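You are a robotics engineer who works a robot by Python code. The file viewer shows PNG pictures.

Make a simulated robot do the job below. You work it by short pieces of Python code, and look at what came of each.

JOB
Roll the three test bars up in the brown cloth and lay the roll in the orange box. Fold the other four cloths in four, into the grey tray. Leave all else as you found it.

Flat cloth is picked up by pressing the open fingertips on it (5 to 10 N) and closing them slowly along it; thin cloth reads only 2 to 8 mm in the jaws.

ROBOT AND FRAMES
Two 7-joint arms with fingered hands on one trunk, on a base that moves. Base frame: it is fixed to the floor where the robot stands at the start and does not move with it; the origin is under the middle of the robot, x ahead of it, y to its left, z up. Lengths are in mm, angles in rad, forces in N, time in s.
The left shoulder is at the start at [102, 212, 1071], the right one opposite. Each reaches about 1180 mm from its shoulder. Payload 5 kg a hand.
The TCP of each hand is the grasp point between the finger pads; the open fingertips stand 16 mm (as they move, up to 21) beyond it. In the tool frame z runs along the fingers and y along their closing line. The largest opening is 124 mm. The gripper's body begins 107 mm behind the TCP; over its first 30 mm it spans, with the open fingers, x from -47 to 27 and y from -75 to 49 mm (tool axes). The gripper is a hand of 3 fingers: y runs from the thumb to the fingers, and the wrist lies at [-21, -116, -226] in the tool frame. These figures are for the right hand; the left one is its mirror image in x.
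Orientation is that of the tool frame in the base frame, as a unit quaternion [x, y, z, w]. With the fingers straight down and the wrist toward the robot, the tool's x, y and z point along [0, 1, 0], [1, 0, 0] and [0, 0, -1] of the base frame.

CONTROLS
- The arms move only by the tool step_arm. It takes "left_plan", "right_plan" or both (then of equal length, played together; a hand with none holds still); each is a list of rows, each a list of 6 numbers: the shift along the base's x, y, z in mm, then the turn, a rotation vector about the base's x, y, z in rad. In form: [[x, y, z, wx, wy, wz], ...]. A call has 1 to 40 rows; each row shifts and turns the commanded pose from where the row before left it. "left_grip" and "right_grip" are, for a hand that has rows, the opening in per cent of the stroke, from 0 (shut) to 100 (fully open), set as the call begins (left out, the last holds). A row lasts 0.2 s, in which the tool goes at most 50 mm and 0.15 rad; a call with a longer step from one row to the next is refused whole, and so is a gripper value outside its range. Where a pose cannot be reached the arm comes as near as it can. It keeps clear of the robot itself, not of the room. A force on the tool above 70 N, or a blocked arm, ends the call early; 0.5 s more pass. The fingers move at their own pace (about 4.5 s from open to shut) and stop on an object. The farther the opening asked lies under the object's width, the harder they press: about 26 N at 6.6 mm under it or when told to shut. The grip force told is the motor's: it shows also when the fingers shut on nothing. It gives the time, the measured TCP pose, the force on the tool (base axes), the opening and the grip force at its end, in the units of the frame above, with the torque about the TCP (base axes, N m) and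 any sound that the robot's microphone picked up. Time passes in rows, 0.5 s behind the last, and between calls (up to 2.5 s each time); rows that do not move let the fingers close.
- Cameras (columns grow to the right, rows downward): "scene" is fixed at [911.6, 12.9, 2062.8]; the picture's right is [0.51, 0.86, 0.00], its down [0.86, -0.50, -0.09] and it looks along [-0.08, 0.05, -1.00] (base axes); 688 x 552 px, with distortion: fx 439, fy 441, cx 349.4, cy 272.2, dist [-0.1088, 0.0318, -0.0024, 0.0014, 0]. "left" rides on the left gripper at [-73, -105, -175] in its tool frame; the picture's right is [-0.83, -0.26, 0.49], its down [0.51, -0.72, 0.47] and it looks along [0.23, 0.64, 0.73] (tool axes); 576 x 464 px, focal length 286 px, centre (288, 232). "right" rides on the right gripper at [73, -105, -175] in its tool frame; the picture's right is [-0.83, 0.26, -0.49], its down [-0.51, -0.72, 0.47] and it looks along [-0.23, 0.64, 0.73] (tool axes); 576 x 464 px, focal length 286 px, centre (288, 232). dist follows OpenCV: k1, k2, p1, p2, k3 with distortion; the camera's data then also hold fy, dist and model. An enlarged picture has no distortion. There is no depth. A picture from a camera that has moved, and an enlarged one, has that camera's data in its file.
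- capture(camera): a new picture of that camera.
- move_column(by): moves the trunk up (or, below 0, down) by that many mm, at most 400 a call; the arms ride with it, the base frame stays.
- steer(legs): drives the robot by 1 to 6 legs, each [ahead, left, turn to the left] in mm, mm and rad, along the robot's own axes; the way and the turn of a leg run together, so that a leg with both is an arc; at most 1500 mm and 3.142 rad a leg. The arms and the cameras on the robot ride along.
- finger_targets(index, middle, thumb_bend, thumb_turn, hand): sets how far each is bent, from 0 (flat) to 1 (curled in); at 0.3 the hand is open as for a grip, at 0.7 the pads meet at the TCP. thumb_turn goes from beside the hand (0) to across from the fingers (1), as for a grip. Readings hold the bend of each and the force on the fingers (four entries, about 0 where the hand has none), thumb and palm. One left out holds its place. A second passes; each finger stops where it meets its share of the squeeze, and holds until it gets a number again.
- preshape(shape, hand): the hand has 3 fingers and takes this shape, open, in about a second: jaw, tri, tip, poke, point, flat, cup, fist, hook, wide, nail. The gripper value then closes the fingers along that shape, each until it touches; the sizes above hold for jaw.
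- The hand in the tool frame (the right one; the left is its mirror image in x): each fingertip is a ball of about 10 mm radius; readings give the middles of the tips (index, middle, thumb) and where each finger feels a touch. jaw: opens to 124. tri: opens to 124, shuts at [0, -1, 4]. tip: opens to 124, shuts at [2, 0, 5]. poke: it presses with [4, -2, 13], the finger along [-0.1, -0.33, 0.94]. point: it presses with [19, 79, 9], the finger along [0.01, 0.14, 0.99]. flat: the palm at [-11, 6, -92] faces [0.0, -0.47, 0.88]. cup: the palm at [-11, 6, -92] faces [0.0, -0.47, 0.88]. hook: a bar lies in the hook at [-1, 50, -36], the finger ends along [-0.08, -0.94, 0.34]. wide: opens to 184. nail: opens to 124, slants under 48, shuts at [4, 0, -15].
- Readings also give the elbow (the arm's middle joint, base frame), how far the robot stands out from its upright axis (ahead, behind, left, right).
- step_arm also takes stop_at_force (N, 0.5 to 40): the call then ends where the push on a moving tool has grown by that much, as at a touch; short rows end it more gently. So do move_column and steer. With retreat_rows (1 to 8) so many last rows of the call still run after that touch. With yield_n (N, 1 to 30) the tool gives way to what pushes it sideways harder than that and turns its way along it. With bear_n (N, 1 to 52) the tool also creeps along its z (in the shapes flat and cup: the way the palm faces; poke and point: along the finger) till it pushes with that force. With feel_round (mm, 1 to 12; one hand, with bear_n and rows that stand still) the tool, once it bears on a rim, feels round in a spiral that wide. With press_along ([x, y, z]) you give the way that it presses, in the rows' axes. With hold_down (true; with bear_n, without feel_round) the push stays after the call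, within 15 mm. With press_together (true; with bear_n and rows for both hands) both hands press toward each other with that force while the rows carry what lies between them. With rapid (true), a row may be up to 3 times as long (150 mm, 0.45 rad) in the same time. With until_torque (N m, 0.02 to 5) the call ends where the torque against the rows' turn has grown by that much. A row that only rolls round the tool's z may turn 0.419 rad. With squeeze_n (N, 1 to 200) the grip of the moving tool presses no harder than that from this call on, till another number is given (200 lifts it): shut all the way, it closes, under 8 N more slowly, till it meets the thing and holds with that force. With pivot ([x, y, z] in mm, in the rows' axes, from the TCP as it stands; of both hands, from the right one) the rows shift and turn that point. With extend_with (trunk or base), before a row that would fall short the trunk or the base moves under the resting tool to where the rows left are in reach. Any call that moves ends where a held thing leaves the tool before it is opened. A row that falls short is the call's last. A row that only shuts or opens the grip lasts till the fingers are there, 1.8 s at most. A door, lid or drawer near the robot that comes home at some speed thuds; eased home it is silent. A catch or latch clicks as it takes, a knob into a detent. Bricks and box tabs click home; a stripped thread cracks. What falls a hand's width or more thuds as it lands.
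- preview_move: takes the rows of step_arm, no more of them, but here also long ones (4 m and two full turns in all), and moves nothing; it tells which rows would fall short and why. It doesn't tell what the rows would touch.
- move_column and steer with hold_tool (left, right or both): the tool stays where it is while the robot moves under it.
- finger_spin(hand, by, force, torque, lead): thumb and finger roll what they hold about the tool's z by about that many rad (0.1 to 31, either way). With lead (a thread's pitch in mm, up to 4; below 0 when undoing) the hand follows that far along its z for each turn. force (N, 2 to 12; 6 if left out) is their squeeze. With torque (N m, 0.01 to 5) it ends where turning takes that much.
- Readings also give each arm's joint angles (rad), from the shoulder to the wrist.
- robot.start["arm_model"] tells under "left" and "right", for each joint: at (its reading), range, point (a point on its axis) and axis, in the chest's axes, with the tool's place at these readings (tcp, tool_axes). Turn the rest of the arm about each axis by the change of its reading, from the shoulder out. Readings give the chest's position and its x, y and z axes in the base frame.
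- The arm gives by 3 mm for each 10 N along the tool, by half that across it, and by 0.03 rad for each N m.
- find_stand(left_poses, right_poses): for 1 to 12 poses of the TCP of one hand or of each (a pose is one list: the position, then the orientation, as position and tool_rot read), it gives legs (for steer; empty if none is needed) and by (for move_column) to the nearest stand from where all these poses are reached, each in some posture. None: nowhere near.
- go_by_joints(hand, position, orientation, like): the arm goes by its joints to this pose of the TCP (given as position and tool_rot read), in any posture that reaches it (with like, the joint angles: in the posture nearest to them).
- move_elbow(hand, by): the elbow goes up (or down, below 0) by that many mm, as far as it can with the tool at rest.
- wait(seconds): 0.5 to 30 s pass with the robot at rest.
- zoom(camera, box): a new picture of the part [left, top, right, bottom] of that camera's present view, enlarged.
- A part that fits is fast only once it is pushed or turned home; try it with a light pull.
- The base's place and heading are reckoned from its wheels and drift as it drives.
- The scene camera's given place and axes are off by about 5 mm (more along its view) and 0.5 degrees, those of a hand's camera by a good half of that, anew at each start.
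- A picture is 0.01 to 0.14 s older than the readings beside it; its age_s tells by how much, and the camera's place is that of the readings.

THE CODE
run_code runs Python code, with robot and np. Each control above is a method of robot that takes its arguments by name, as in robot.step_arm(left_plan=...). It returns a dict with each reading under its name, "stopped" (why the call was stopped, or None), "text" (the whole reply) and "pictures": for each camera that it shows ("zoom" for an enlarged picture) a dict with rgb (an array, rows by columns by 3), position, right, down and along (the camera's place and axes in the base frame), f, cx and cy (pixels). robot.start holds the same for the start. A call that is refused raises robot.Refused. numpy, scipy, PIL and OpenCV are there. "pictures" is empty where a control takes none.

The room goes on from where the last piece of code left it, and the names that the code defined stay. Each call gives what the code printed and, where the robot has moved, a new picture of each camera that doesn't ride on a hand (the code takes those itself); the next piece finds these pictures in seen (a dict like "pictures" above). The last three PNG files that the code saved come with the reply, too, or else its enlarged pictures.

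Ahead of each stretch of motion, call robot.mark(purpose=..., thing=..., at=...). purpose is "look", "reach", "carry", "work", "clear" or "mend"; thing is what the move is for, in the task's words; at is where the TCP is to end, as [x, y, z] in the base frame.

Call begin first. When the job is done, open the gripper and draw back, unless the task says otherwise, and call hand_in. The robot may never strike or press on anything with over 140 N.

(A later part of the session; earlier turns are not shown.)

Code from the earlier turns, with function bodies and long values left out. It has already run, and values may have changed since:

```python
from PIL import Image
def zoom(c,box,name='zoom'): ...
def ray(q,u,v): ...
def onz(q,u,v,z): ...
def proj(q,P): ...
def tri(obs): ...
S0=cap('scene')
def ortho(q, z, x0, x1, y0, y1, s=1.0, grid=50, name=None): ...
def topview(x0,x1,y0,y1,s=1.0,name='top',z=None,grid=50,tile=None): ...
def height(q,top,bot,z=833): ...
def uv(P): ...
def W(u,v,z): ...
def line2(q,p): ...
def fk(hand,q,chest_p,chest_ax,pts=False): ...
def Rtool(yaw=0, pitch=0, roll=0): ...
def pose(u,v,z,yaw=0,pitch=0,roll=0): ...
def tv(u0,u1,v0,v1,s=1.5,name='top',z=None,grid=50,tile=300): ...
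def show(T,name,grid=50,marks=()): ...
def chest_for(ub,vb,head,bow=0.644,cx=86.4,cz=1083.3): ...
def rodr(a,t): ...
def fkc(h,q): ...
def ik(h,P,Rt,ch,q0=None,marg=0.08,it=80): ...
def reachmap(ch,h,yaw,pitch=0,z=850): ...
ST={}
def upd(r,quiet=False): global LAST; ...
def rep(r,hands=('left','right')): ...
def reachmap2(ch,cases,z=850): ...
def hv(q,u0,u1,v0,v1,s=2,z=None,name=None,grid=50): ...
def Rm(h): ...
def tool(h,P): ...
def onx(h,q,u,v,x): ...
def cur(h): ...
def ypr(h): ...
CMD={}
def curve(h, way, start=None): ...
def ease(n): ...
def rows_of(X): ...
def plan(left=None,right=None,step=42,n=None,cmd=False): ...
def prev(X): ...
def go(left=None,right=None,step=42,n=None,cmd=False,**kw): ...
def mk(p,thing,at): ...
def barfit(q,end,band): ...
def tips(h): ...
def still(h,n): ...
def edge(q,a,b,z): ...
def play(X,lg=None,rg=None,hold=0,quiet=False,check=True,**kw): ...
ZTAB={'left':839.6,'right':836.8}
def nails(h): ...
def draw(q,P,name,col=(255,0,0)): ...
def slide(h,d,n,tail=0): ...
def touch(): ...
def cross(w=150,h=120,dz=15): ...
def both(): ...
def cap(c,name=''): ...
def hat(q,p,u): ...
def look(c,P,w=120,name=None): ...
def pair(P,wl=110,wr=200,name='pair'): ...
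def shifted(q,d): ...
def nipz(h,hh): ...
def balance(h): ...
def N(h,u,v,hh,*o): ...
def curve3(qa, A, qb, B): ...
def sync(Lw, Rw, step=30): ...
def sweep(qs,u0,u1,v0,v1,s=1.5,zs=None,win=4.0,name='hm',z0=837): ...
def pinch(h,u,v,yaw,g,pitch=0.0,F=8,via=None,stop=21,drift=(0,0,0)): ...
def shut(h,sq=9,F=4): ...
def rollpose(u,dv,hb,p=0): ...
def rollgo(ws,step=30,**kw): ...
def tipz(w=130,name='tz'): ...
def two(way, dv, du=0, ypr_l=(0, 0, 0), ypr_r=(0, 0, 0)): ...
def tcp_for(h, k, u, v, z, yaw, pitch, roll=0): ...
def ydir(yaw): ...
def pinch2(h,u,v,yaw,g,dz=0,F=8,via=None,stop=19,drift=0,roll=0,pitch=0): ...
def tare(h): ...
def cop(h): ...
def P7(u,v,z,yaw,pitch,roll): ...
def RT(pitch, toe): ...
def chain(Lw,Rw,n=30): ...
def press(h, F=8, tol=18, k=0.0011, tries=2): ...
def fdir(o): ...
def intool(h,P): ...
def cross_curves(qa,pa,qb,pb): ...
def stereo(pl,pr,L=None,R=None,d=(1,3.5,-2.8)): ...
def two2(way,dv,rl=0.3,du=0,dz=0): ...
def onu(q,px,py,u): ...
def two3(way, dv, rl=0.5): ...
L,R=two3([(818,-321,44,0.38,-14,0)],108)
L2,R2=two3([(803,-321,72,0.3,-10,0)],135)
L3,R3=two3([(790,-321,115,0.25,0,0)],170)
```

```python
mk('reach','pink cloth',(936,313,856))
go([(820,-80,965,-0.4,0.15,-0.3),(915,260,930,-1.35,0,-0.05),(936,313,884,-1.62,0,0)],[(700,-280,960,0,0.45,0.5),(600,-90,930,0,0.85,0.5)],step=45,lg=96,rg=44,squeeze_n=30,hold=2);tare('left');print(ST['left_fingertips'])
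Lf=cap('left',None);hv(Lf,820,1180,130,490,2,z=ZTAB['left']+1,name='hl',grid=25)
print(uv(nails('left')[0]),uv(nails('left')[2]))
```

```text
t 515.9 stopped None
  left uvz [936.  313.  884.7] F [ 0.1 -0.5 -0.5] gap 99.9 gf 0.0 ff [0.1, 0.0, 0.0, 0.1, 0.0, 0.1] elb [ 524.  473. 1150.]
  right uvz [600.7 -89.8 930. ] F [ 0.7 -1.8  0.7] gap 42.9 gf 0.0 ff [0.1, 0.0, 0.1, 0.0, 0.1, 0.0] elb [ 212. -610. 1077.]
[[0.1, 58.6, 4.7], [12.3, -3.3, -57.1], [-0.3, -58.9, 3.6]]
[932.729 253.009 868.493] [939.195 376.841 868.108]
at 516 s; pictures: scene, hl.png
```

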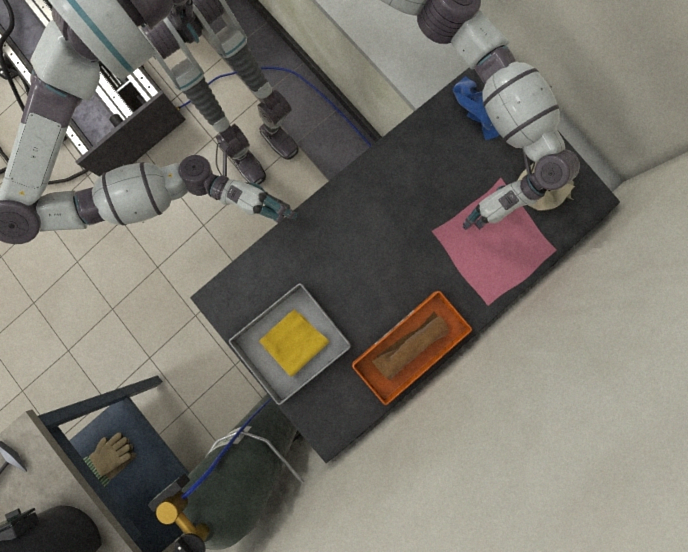

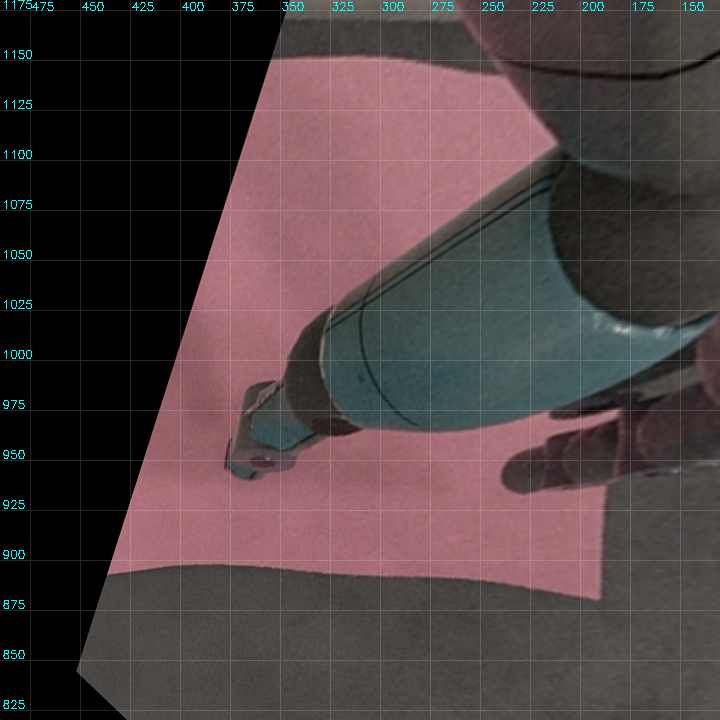

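```python
go([(936,317,ZTAB['left']+17,-1.62,0,0)],step=20,quiet=True)
y=press('left',F=5,tol=35,k=0.0002)
mk('work','pink cloth, slide its edge over the table edge',(605,185,855))
s0=CMD['left'].copy();e=s0.copy();e[0]=605;e[1]=185;e[3]=-1.57
ts=ease(14);X=np.array([s0+(e-s0)*t for t in ts]);X[:,1]=s0[1]+(e[1]-s0[1])*(3*ts**2-2*ts**3)*0.5+(e[1]-s0[1])*ts*0.5
play({'left':X},bear_n=5,press_along=[0,0,-1]);cop('left')
tv(500,900,0,400,1.8,'top',z=841,grid=25);Lf,Rf=both()
```

```text
left Ftool [-0.1 -0.3 -4.4] centre x,y (np.float64(2.9), np.float64(-37.5)) z 853.4
   left Ftool [-0.3  0.2 -5.1] centre x,y (np.float64(-3.6), np.float64(-10.9)) z 854.5
t 521.9 stopped None
  left uvz [606.2 185.9 854.8] F [ 1.7 -0.4  5.5] gap 52.4 gf 0.1 ff [4.5, 0.1, 0.1, 0.0, 0.1, 0.1] elb [ 346.  642. 1116.]
   left Ftool [ 1.6 -0.2 -6. ] centre x,y (np.float64(-0.5), np.float64(18.0)) z 854.8
at 522 s; pictures: scene, top.png, both.png
```

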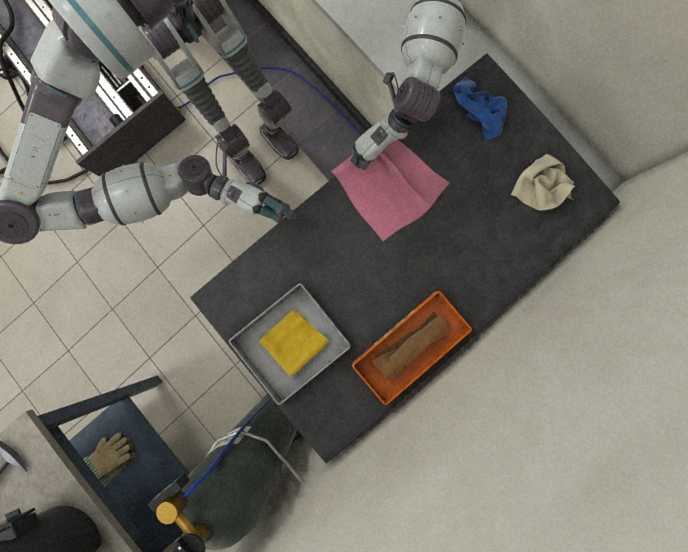

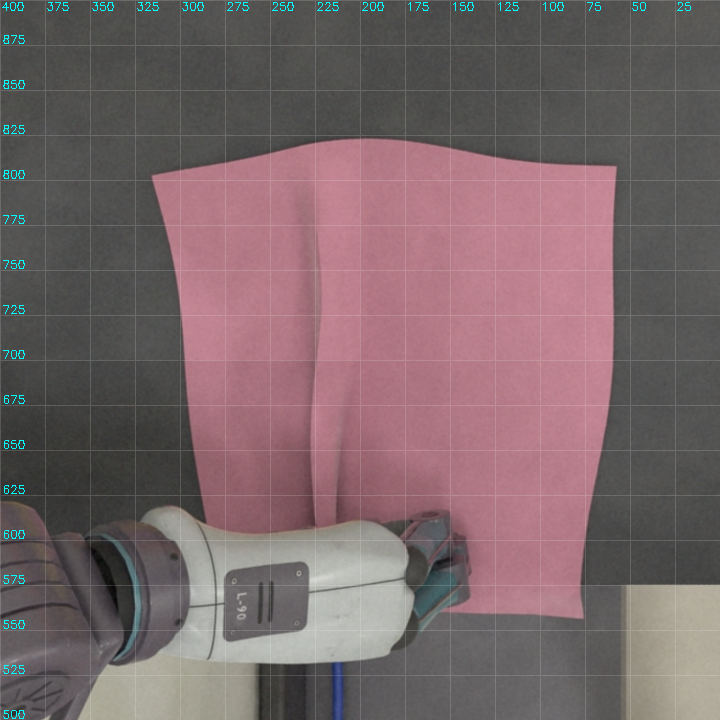

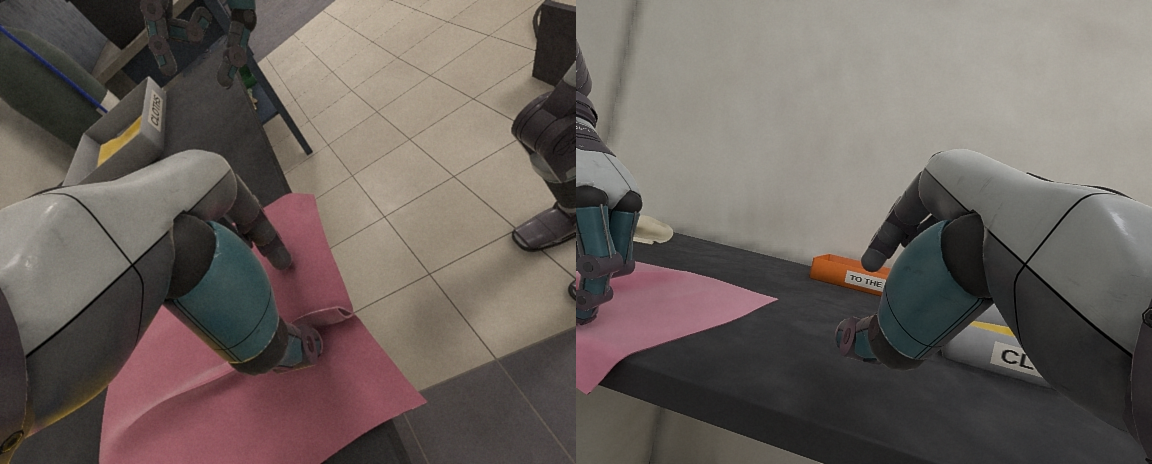

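```python
CMD['left']=np.r_[cur('left')[0]-[0,0,1],ypr('left')]
play({'left':still('left',7)},bear_n=3,press_along=[0,0,-1],lg=102,squeeze_n=9)
tv(500,900,0,400,1.8,'top0',z=841,grid=25)
mk('reach','pink cloth, its overhanging corners',(568,298,843))
X=plan([(604,190,885,-1.5,0.03,0),(560,290,915,-0.6,0.6,-0.35),(515,325,885,-0.1,1.05,-0.5),(515,322,850,0,1.2,-0.5)],
       [(540,0,900,0,1.1,0.5),(515,42,847,0,1.2,0.5)],step=42)
play(X,lg=50,rg=50,hold=1)
tv(500,900,0,400,1.8,'top',z=841,grid=25);Lf,Rf=both()
```

```text
t 524.3 stopped None
  left uvz [605.  185.9 853.8] F [ 0.  -0.9  1.1] gap 94.2 gf 0.8 ff [0.0, 0.1, 0.0, 0.1, 0.1, 0.1] elb [ 345.  642. 1115.]
t 527.0 stopped stopped in row 3 (left hand): the held thing left the tool; the commanded pose is now the measured one
  left uvz [602.6 196.9 889.2] F [ 0.  -0.5 -0.6] gap 58.6 gf 0.1 ff [0.0, 0.1, 0.1, 0.1, 0.0, 0.0] elb [280. 607. 992.]
  right uvz [590.8 -76.8 928.5] F [ 0.6 -2.   0.6] gap 48.9 gf 0.0 ff [0.0, 0.0, 0.0, 0.1, 0.1, 0.1] elb [ 210. -603. 1062.]
  >> ['stopped in row 3 (left hand): the held thing left the tool; the commanded pose is now the measured one']
at 527 s; pictures: scene, top0.png, top.png, both.png
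```

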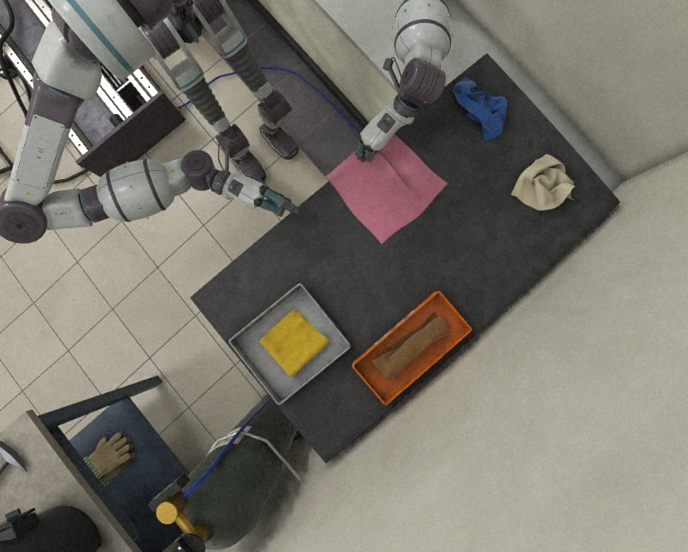

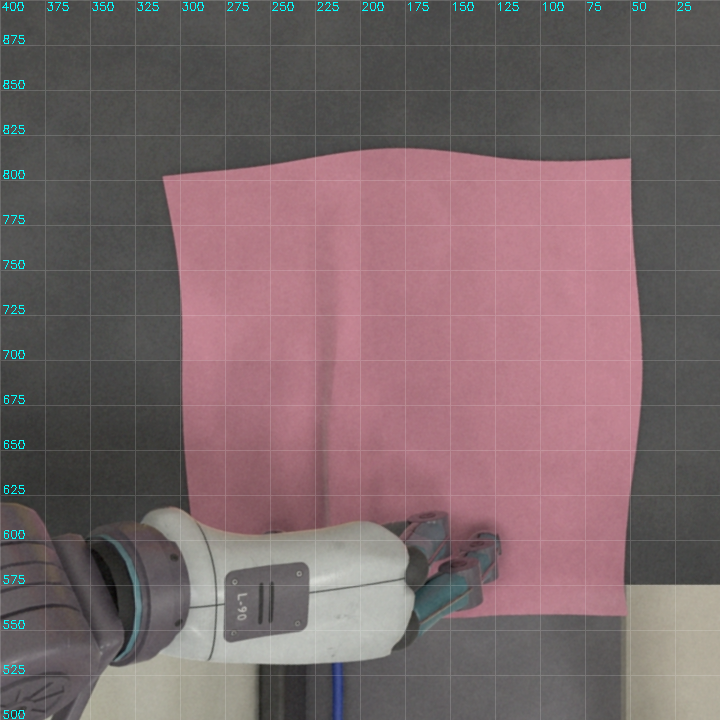

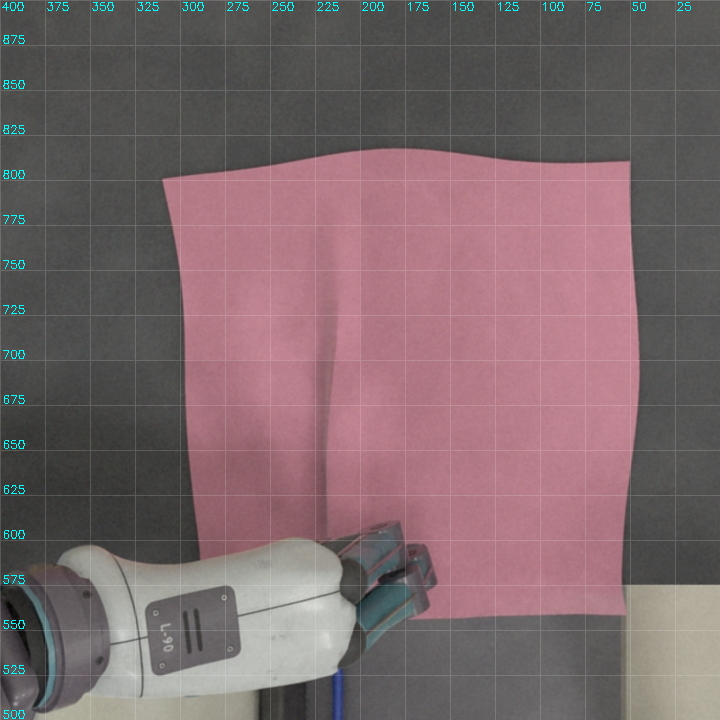

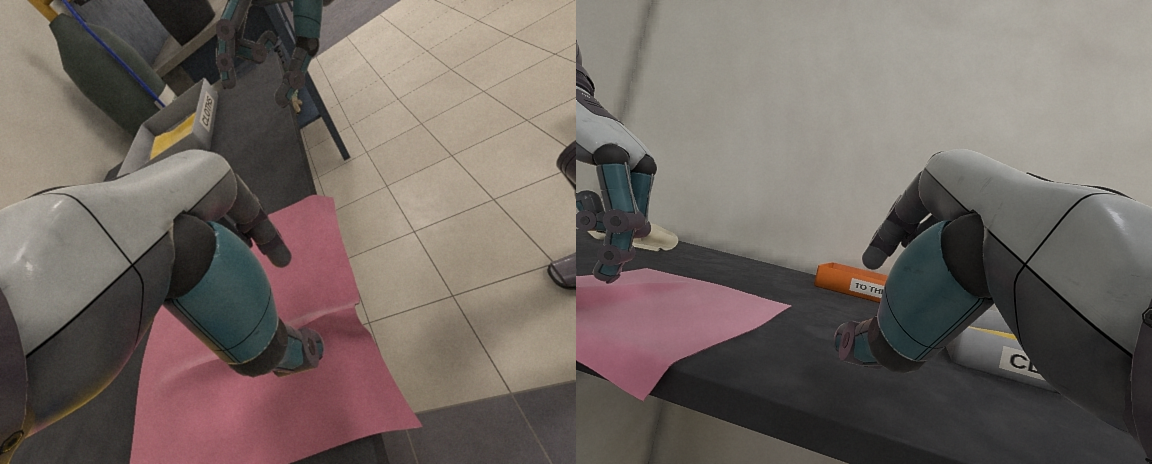

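```python
X=plan([(560,280,915,-0.6,0.6,-0.35),(515,315,885,-0.1,1.05,-0.5),(515,312,850,0,1.2,-0.5)],
       [(540,0,900,0,1.1,0.5),(515,42,847,0,1.2,0.5)],step=42)
play(X,lg=50,rg=50,hold=1)
T=tv(500,700,0,360,2.4,'top',z=828,grid=25);Lf,Rf=both()
a,b=look('left',W(565,280,830),160),look('right',W(565,65,830),160);Image.fromarray(np.hstack([a['rgb'],b['rgb']])).save('pair.png')
```

```text
t 531.2 stopped None
  left uvz [514.3 312.6 850.7] F [ 0.2 -0.6 -0.2] gap 50.8 gf 0.2 ff [0.2, 0.0, 0.0, 0.1, 0.0, 0.1] elb [-119.  291.  848.]
  right uvz [514.3  42.4 847.7] F [ 0.7 -2.5  0.6] gap 48.9 gf 0.1 ff [0.1, 0.0, 0.0, 0.0, 0.1, 0.0] elb [ 200. -502.  920.]
at 531 s; pictures: scene, top.png, both.png, pair.png
```

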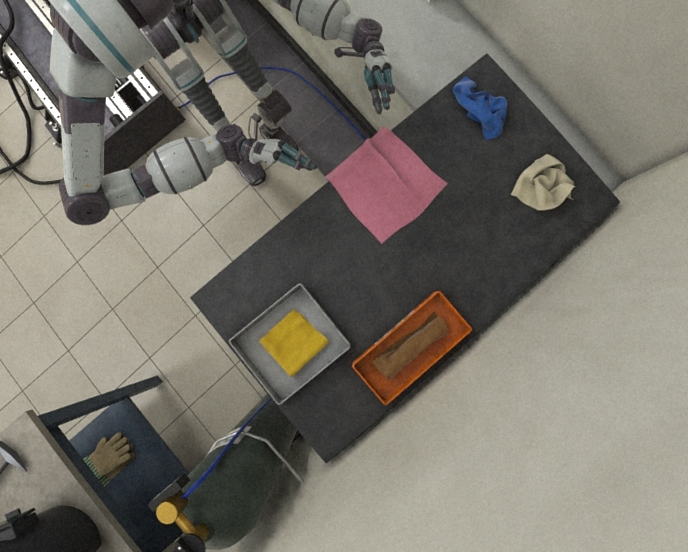

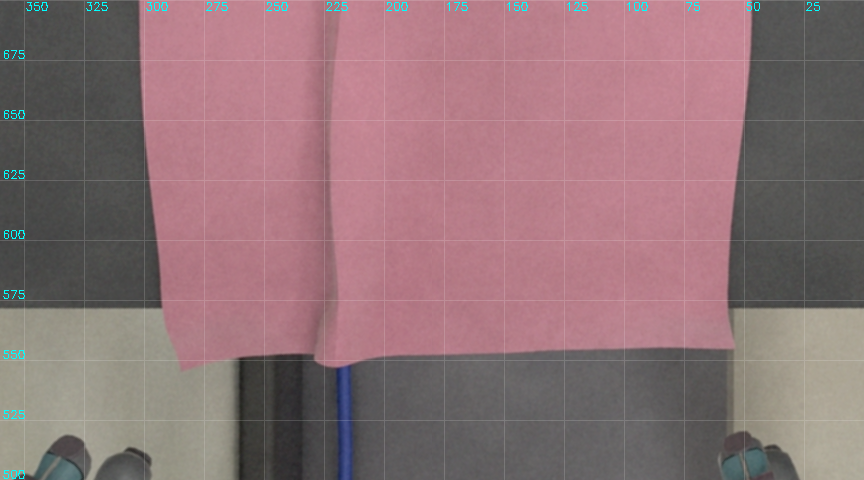

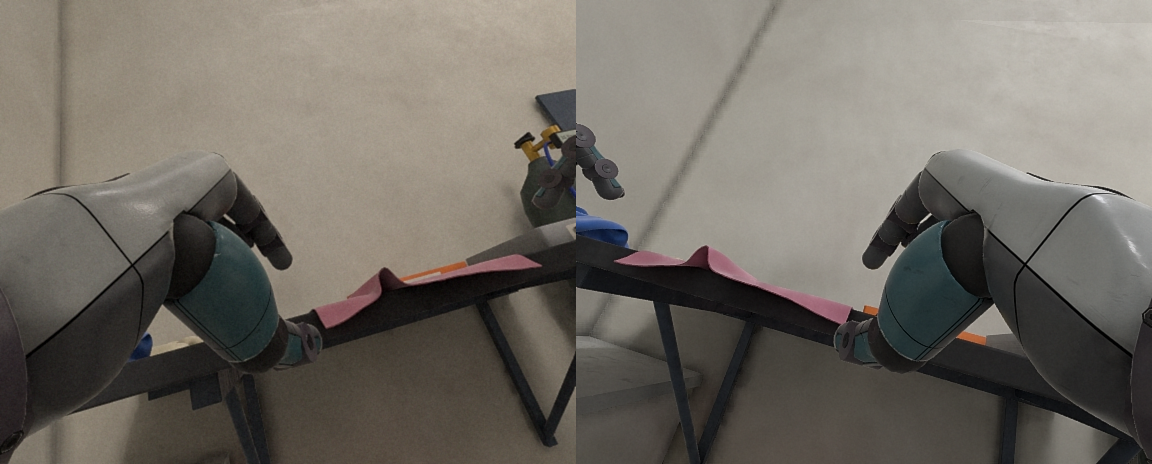

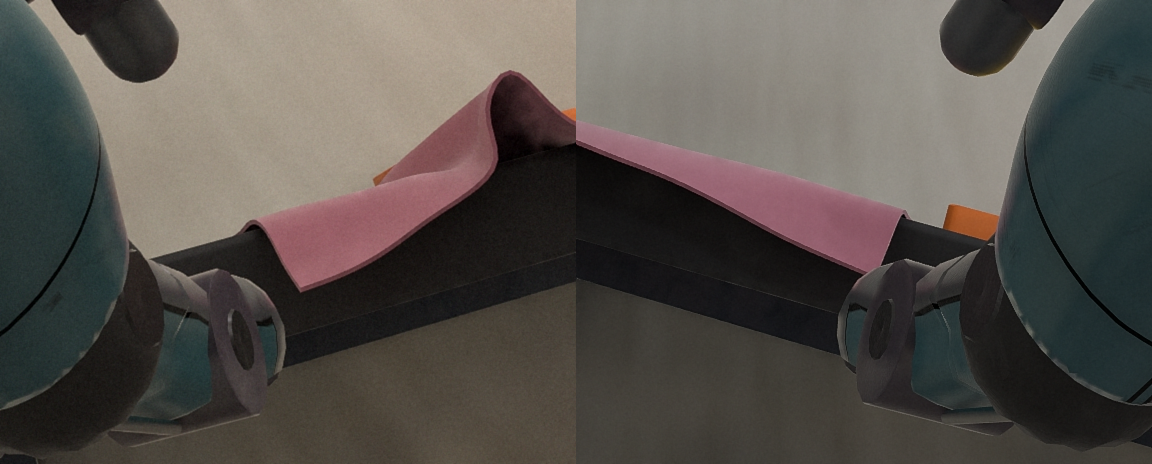

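```python
sl=zoom('right',[20,230,100,294],None);sr=zoom('left',[496,235,576,299],None)
Image.fromarray(np.hstack([sl['rgb'],sr['rgb']])).save('pair.png')
print(stereo((327,328),(38,260),d=(0,0,0)),stereo((542,266),(268,324),d=(0,0,0)))
Sx=cap('scene',None)
for h,q,px,ps in(('left',a,(301,292),(545.5,284.5)),('right',b,(300,277),(555,54.5))):
    # ray of hand camera against the vertical-ish scene ray
    o0=np.array(S0['position'])+W(7,2,0);p1=W(ps[0]+7,ps[1]+2,828);d1=(p1-o0)/np.linalg.norm(p1-o0)
    o,d=ray(q,*px);d=d/np.linalg.norm(d);A=np.c_[d,-d1];t=np.linalg.lstsq(A,o0-o,rcond=None)[0];print(h,uv(o+d*t[0]).round(1),uv(o0+d1*t[1]).round(1))
print([onu(a,200,246,u) for u in(582,)],[onu(b,380,229,u) for u in(580,)])
for h in('left','right'): print(h,[uv(p).round(1) for p in tips(h)])
sc=zoom('scene',[300,80,420,176],None);draw(sc,list(tips('left'))+list(tips('right')),'d')
```

```text
(array([546.3, 284.3, 819. ]), [2.1, 2.1]) (array([558.8,  59. , 820. ]), [2.0, 2.0])
left [548.6 284.4 816.5] [549.6 290.  818.1]
right [559.9  58.5 820.9] [560.   57.7 820.8]
[array([582. , 300.5, 833.8])] [array([580. ,  44.2, 838.1])]
left [array([529.9, 309.1, 882.2]), array([472.3, 351.4, 862.9]), array([503.8, 311. , 815.7])]
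right [array([531.5,  44.4, 879.2]), array([471.8,   3.6, 859.7]), array([505. ,  43.8, 813.7])]
at 531 s; pictures: pair.png, d.png
```

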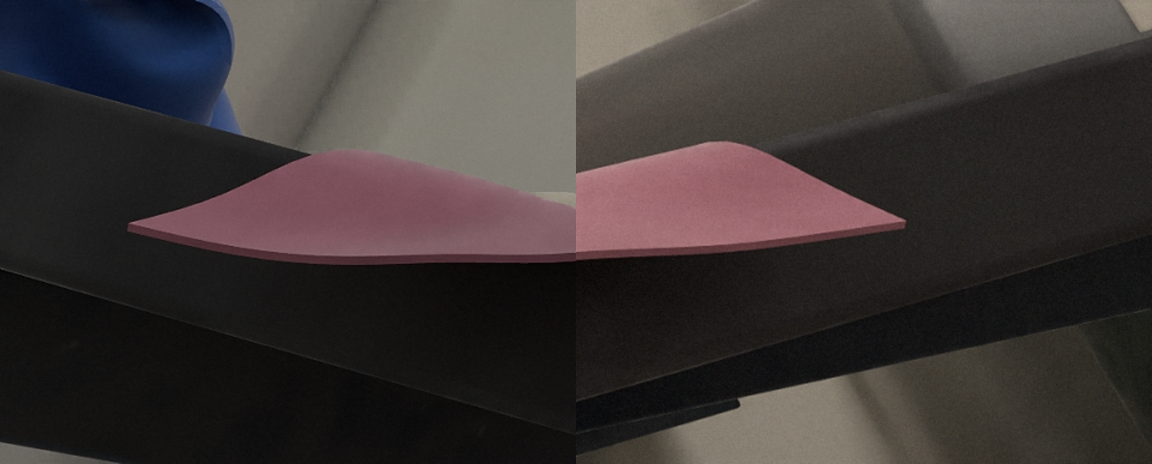

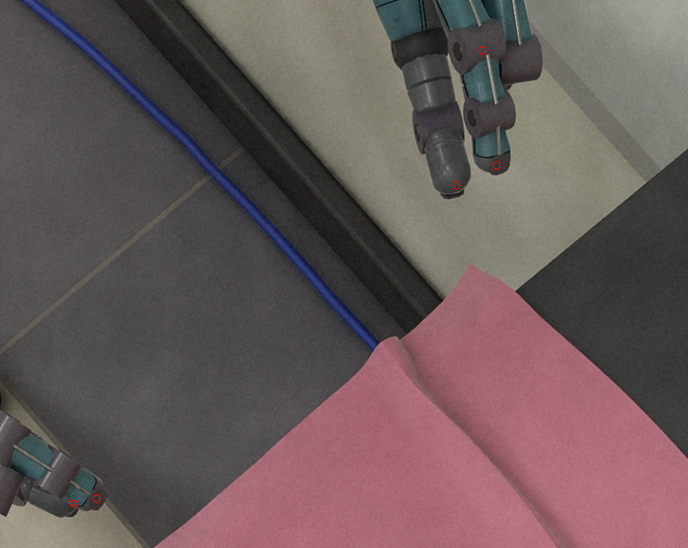

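```python
mk('reach','pink cloth, its overhanging corners',(559,278,842))
go([(533,292,833,0,1.2,-0.5),(574,278,832,0,1.2,-0.5)],[(535,57,836,0,1.2,0.5),(576,69,835,0,1.2,0.5)],step=22,stop_at_force=3)
a,b=look('left',W(565,280,830),200),look('right',W(565,65,830),200);Image.fromarray(np.hstack([a['rgb'],b['rgb']])).save('p0.png')
if LAST['stopped'] is None:
    play({'left':slide('left',[-14,0,10],8,4),'right':slide('right',[-11,0,9],8,4)},lg=0,rg=0,squeeze_n=9)
    a,b=look('left',W(565,280,840),200),look('right',W(565,65,840),200);Image.fromarray(np.hstack([a['rgb'],b['rgb']])).save('p1.png')
    for h in('left','right'): print(h,ST[h+'_fingertips'])
    tv(500,900,0,400,1.8,'top',z=841,grid=25)
```

```text
t 534.7 stopped None
  left uvz [574.2 277.5 831.4] F [-0.  -0.6 -0.4] gap 50.8 gf 0.2 ff [0.0, 0.1, 0.1, 0.0, 0.1, 0.1] elb [-73. 306. 827.]
  right uvz [576.   68.8 835. ] F [ 0.6 -2.   0.9] gap 48.9 gf 0.0 ff [0.1, 0.0, 0.0, 0.0, 0.0, 0.0] elb [ 232. -470.  900.]
t 537.6 stopped None
  left uvz [560.4 277.5 841. ] F [ 0.4 -0.3 -0.1] gap 0.0 gf 9.3 ff [0.0, 0.0, 0.0, 0.0, 0.1, 0.1] elb [-87. 305. 833.]
  right uvz [564.6  69.6 843.5] F [ 0.6 -2.2  0.6] gap 0.0 gf 9.0 ff [0.0, 0.0, 0.0, 0.0, 0.1, 0.1] elb [ 226. -473.  901.]
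left [[-2.4, 10.1, 6.0], [12.9, -5.0, -61.7], [0.1, -10.4, 5.0]]
right [[4.0, 6.8, 6.0], [-12.8, -3.7, -62.6], [-0.4, -12.1, 4.7]]
at 539 s; pictures: scene, p0.png, p1.png, top.png
```

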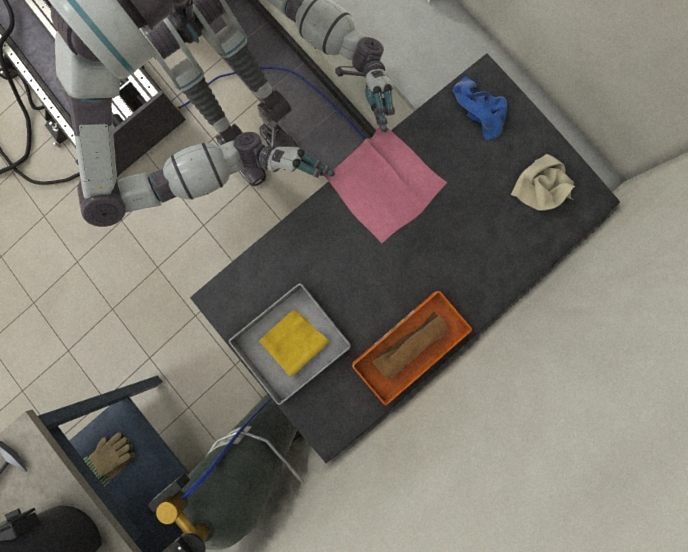

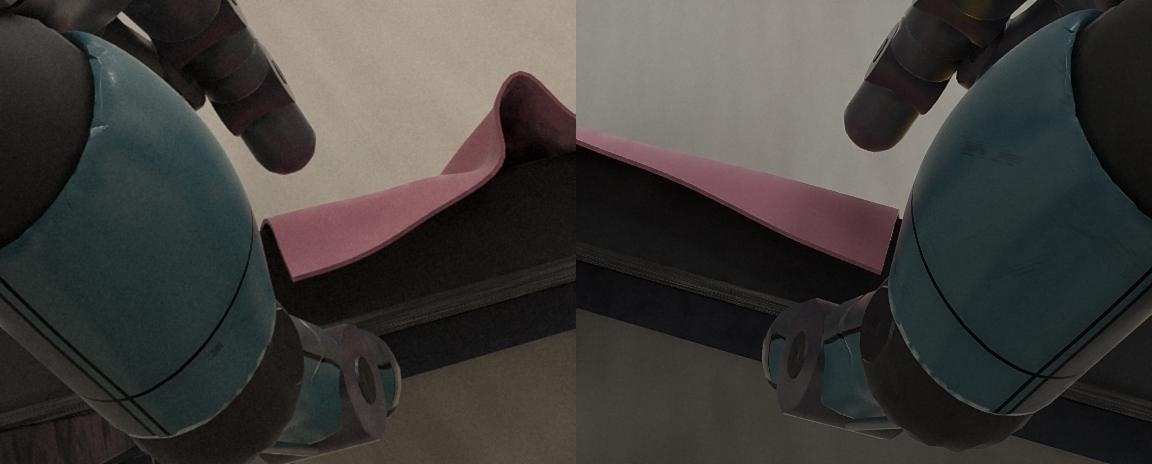

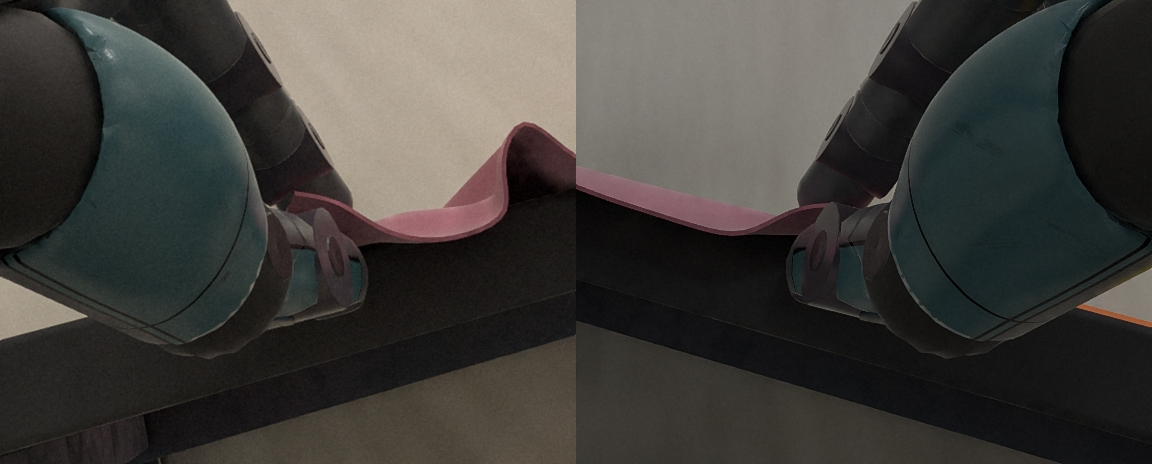

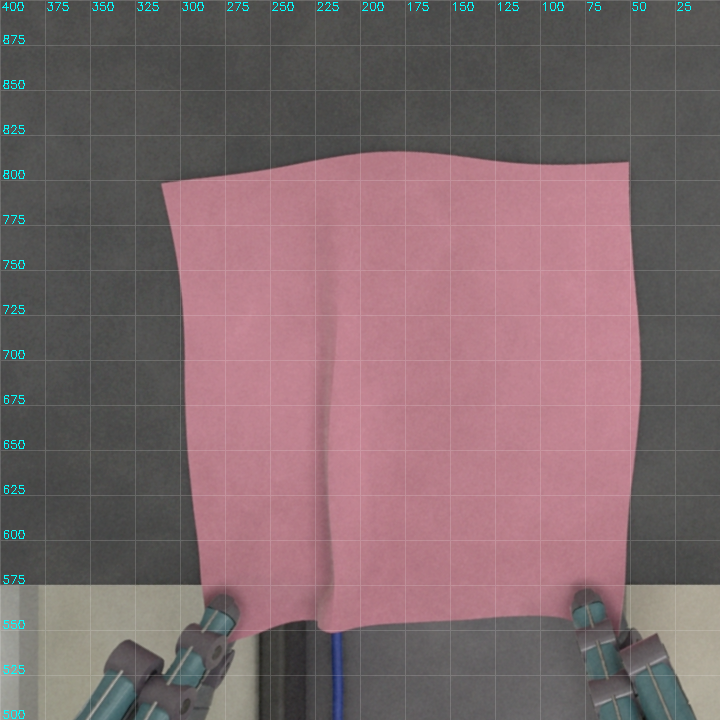

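```python
mk('work','fold the pink cloth in half',(778,182,882))
def two4(way,rl=0.5):
    # way: (u,v,h,pitch,du,dv)
    L=[(w[0]+w[4]/2,w[1]+w[5]/2,ZTAB['left']-1+w[2],0,w[3],-rl) for w in way]
    R=[(w[0]-w[4]/2,w[1]-w[5]/2,ZTAB['right']+w[2],0,w[3],rl) for w in way]
    return L,R
L,R=two4([(575,181,32,1.1,-6,226),(620,183,78,0.75,-9,230),(668,183,121,0.35,-10,230),(692,183,117,0.18,-10,230),(732,182,98,-0.02,-11,230),(764,182,67,-0.18,-11,230),(777,182,45,-0.25,-11,230)],rl=0.47)
X=sync(L,R,step=30);print(len(X['left']))
play(X)
tv(560,900,0,380,1.9,'top',z=841,grid=25);Lf,Rf=both()
```

```text
19
PREVIEW left hand would fall short: row 9, 10, 11, 12, 13, 14, 15, 18 (row 9: joint 5 at its end (1 is at the shoulder); short by 6.0 mm and 0.035 rad; another posture of the arm reaches the last pose; with extend_with the robot looks for a place from which the rows are in reach)
left fingertips at the last pose, as now bent (base frame): [[718.0, 422.0, 877.0], [713.0, 470.0, 940.0], [699.0, 424.0, 881.0]]
right fingertips at the last pose, as now bent (base frame): [[764.0, 207.0, 876.0], [778.0, 160.0, 938.0], [747.0, 199.0, 880.0]]
Traceback (most recent call last):
  File "code186", line 9, in <module>
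    play(X)
    ~~~~^^^
  File "code52", line 7, in play
    if not t.startswith('every row is in reach'): print('PREVIEW',t);raise RuntimeError('preview')
                                                                     ^^^^^^^^^^^^^^^^^^^^^^^^^^^^^
RuntimeError: preview
at 540 s; pictures: scene
```

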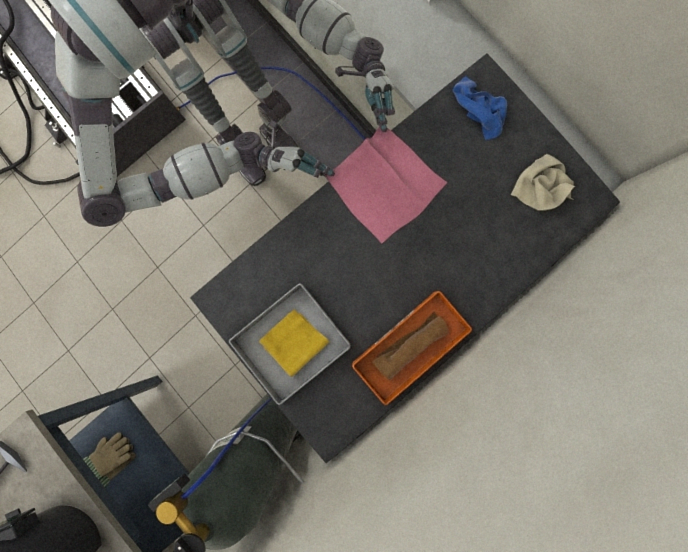

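```python
print(ST['left_joint angles'],ST['right_joint angles'])
r=upd(robot.move_elbow(hand='left',by=190));print(ST['left_joint angles'])
X=sync(L,R,step=30)
print(robot.preview_move(**{h+'_plan':rows_of(x) for h,x in X.items()})['text'])
```

```text
[-0.079, 0.099, 0.293, 2.056, 2.299, -0.682, -1.784] [0.707, 0.737, -1.34, 2.082, -1.628, -1.002, 2.15]
t 543.7 stopped None
  left uvz [560.4 278.1 840.8] F [ 0.2 -0.  -0.6] gap 0.0 gf 8.4 ff [0.0, 0.1, 0.0, 0.1, 0.1, 0.0] elb [-93. 417. 869.]
  right uvz [564.8  70.  843.5] F [ 0.5 -2.1  0.6] gap 0.0 gf 8.4 ff [0.0, 0.1, 0.0, 0.1, 0.0, 0.0] elb [ 226. -472.  901.]
[-0.134, 0.358, 0.127, 2.051, 2.779, -0.529, -2.18]
every row is in reach
left fingertips at the last pose, as now bent (base frame): [[718.0, 421.0, 877.0], [713.0, 469.0, 941.0], [699.0, 424.0, 882.0]]
right fingertips at the last pose, as now bent (base frame): [[764.0, 208.0, 877.0], [778.0, 159.0, 938.0], [747.0, 198.0, 881.0]]
at 544 s; pictures: scene
```

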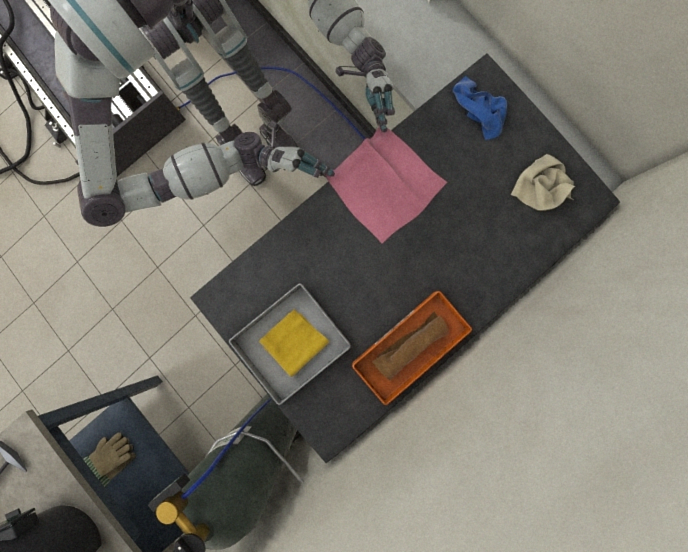

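```python
play(X);print(ST['left_joint angles'],ST['right_joint angles'])
tv(560,900,0,380,1.9,'top',z=841,grid=25);Lf,Rf=both()
```

```text
t 552.3 stopped None
  left uvz [770.8 296.2 884.5] F [ 0.1 -0.9  0. ] gap 0.0 gf 9.0 ff [0.0, 0.1, 0.0, 0.0, 0.0, 0.0] elb [317. 492. 903.]
  right uvz [782.4  66.8 882.3] F [ 0.2 -0.6  0.9] gap 0.0 gf 3.7 ff [0.1, 0.0, 0.0, 0.0, 0.0, 0.0] elb [ 462. -411. 1026.]
[0.853, 0.55, -0.12, 1.78, 0.902, -1.573, 0.52] [1.363, 0.572, -1.075, 1.782, 0.897, -1.216, 1.25]
at 554 s; pictures: scene, top.png, both.png
```

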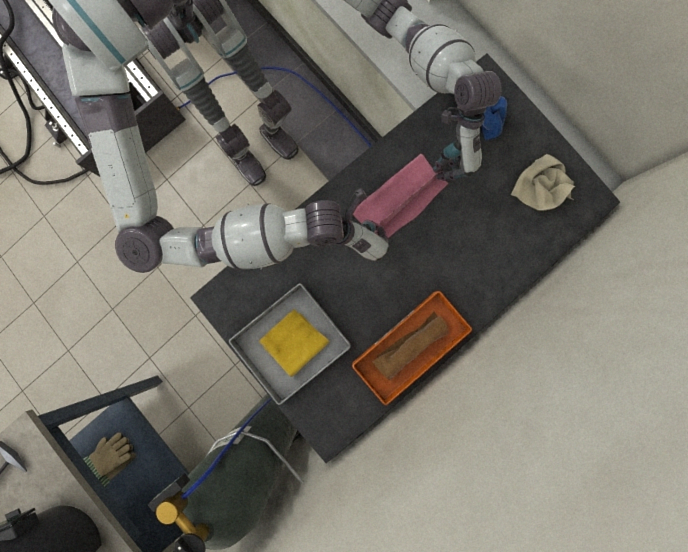

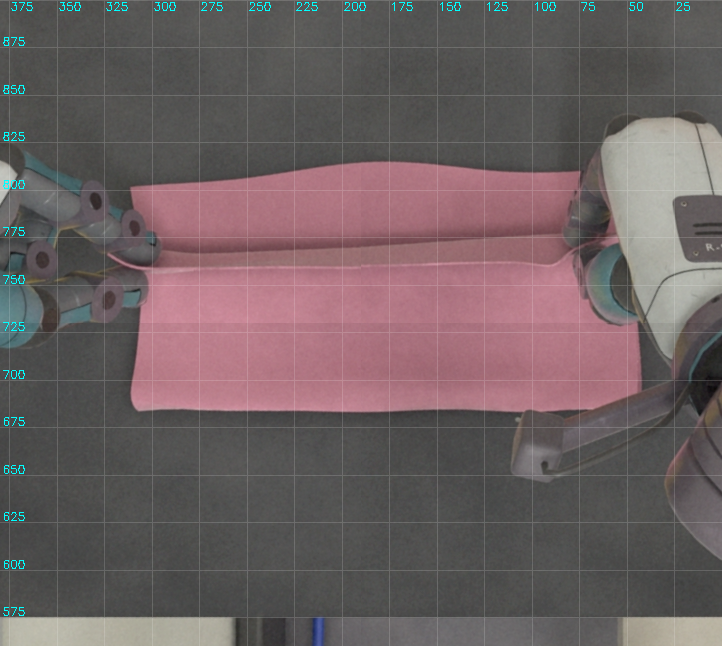

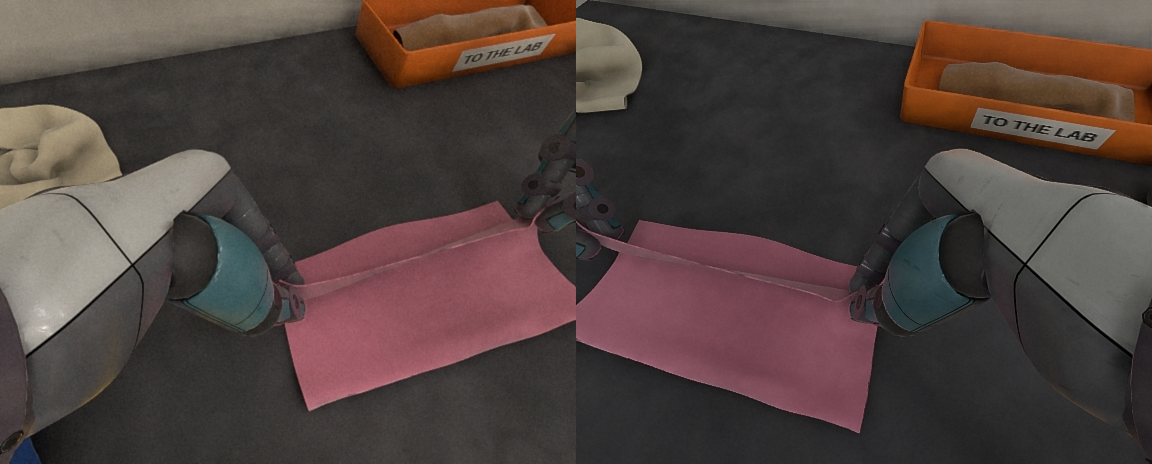

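```python
L,R=two4([(791,181,31,-0.42,3,231)],rl=0.47)
play(sync(L,R,step=14))
tv(560,900,0,380,1.9,'top0',z=841,grid=25)
mk('clear','pink cloth',(835,182,890))
play({'left':slide('left',[3,0,0],2,1),'right':slide('right',[3,0,0],2,1)},lg=20,rg=20,quiet=True)
L,R=two4([(815,181,32,-0.4,3,242),(835,181,55,-0.25,0,270)],rl=0.45)
play(sync(L,R,step=16))
tv(560,900,0,380,1.9,'top',z=841,grid=25);Lf,Rf=both()
```

```text
t 558.2 stopped None
  left uvz [792.7 296.4 868.8] F [ 0.  -2.   0.1] gap 0.0 gf 8.8 ff [0.1, 0.0, 0.0, 0.1, 0.1, 0.0] elb [360. 479. 921.]
  right uvz [789.9  65.9 867.8] F [ 0.1 -0.   0.9] gap 0.0 gf 3.8 ff [0.1, 0.0, 0.1, 0.1, 0.0, 0.0] elb [ 480. -392. 1033.]
t 561.6 stopped None
  left uvz [835.4 316.2 893.3] F [ 0.2 -0.3 -0.3] gap 23.8 gf 0.0 ff [0.1, 0.0, 0.1, 0.0, 0.0, 0.0] elb [369. 484. 931.]
  right uvz [834.8  46.7 891.9] F [-0.  -1.2  0.7] gap 22.7 gf 0.1 ff [0.0, 0.0, 0.0, 0.0, 0.0, 0.0] elb [ 480. -400. 1042.]
at 562 s; pictures: scene, top0.png, top.png, both.png
```

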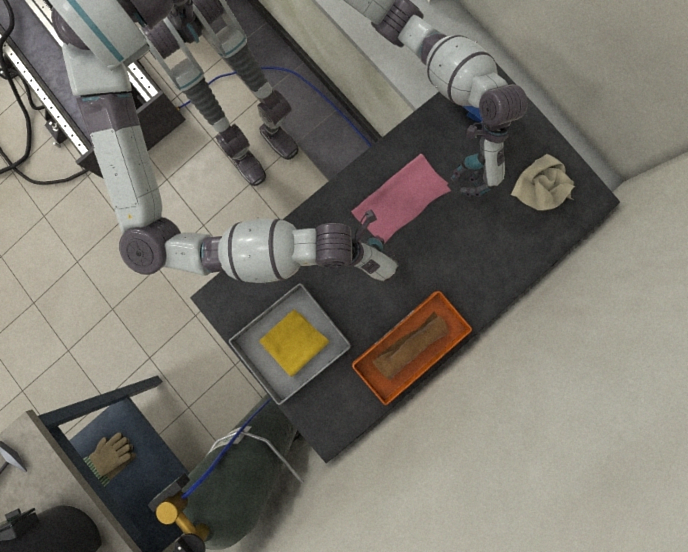

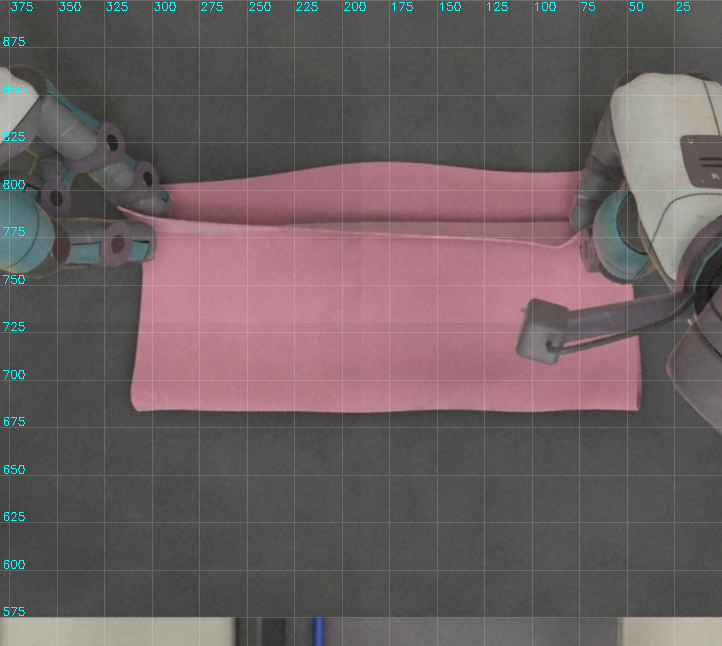

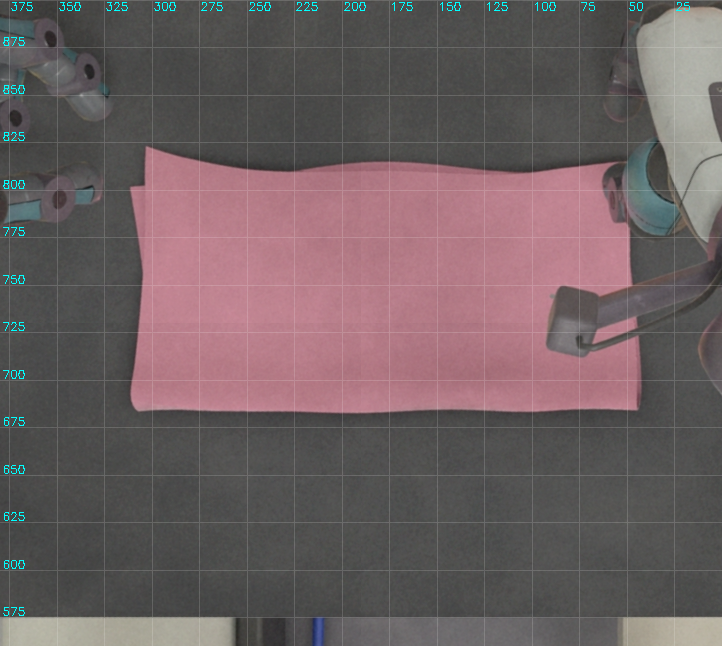

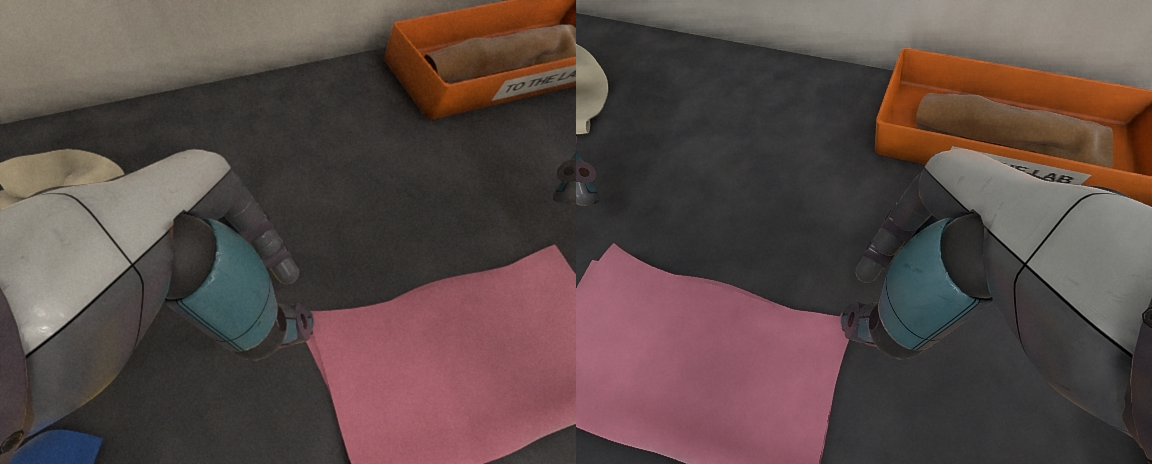

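```python
Lw=[(660,270,940,0,0.6,-0.47),(520,140,880,0,1.15,-0.5),(570,90,838,0,1.2,-0.5),(680,80,975,0,0.78,-0.5),(790,-50,1152,0,0.35,-0.5),(810,-277,1120,0,0.2,-0.5),(950,-277,985,0,0.03,-0.5),(835,-277,890,0,0.42,-0.5)]
def chain1(h,ws,k=4):
    K=[np.r_[cur(h)[0],ypr(h)]]+[np.array(w,float) for w in ws];S=[K[0]]
    for p,q in zip(K[:-1],K[1:]): S+=[p+(q-p)*(i+1)/k for i in range(k)]
    return robot.preview_move(**{h+'_plan':rows_of(np.array(S))})['text']
print(chain1('left',Lw))
mk('reach','pink cloth, to slide it to the table edge',(753,181,855))
go([(800,345,935,0,0.1,-0.47),(680,380,945,0,0.55,-0.47)],[(800,95,905,0.7,-0.1,0.2),(753,181,884,1.62,0,0)],step=42,rg=96,lg=44,hold=3);tare('right');print(ST['right_fingertips'])
tv(560,900,0,380,1.9,'top',z=841,grid=25)
```

```text
left hand would fall short: row 19, 20, 21, 22, 23, 24, 25, 26, 27, 28, 29, 30, 31, 32 (row 19: the arm would meet the other arm; short by 13.0 mm and 0.017 rad; the last pose is in reach with the trunk moved by 50.0 mm; with extend_with the robot looks for a place from which the rows are in reach)
left fingertips at the last pose, as now bent (base frame): [[890.0, -130.0, 894.0], [843.0, -96.0, 928.0], [853.0, -134.0, 879.0]]
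t 565.4 stopped None
  left uvz [679.8 380.  945.8] F [ 0.6 -0.7 -0.4] gap 45.9 gf 0.0 ff [0.0, 0.0, 0.0, 0.0, 0.0, 0.1] elb [ 86. 489. 850.]
  right uvz [753.6 181.1 884. ] F [-0.2 -0.8  0.1] gap 95.0 gf 0.1 ff [0.0, 0.0, 0.0, 0.0, 0.0, 0.0] elb [ 538. -301. 1069.]
[[-0.3, 57.3, 4.9], [-13.6, -5.0, -56.3], [-0.7, -59.5, 3.1]]
at 565 s; pictures: scene, top.png
```

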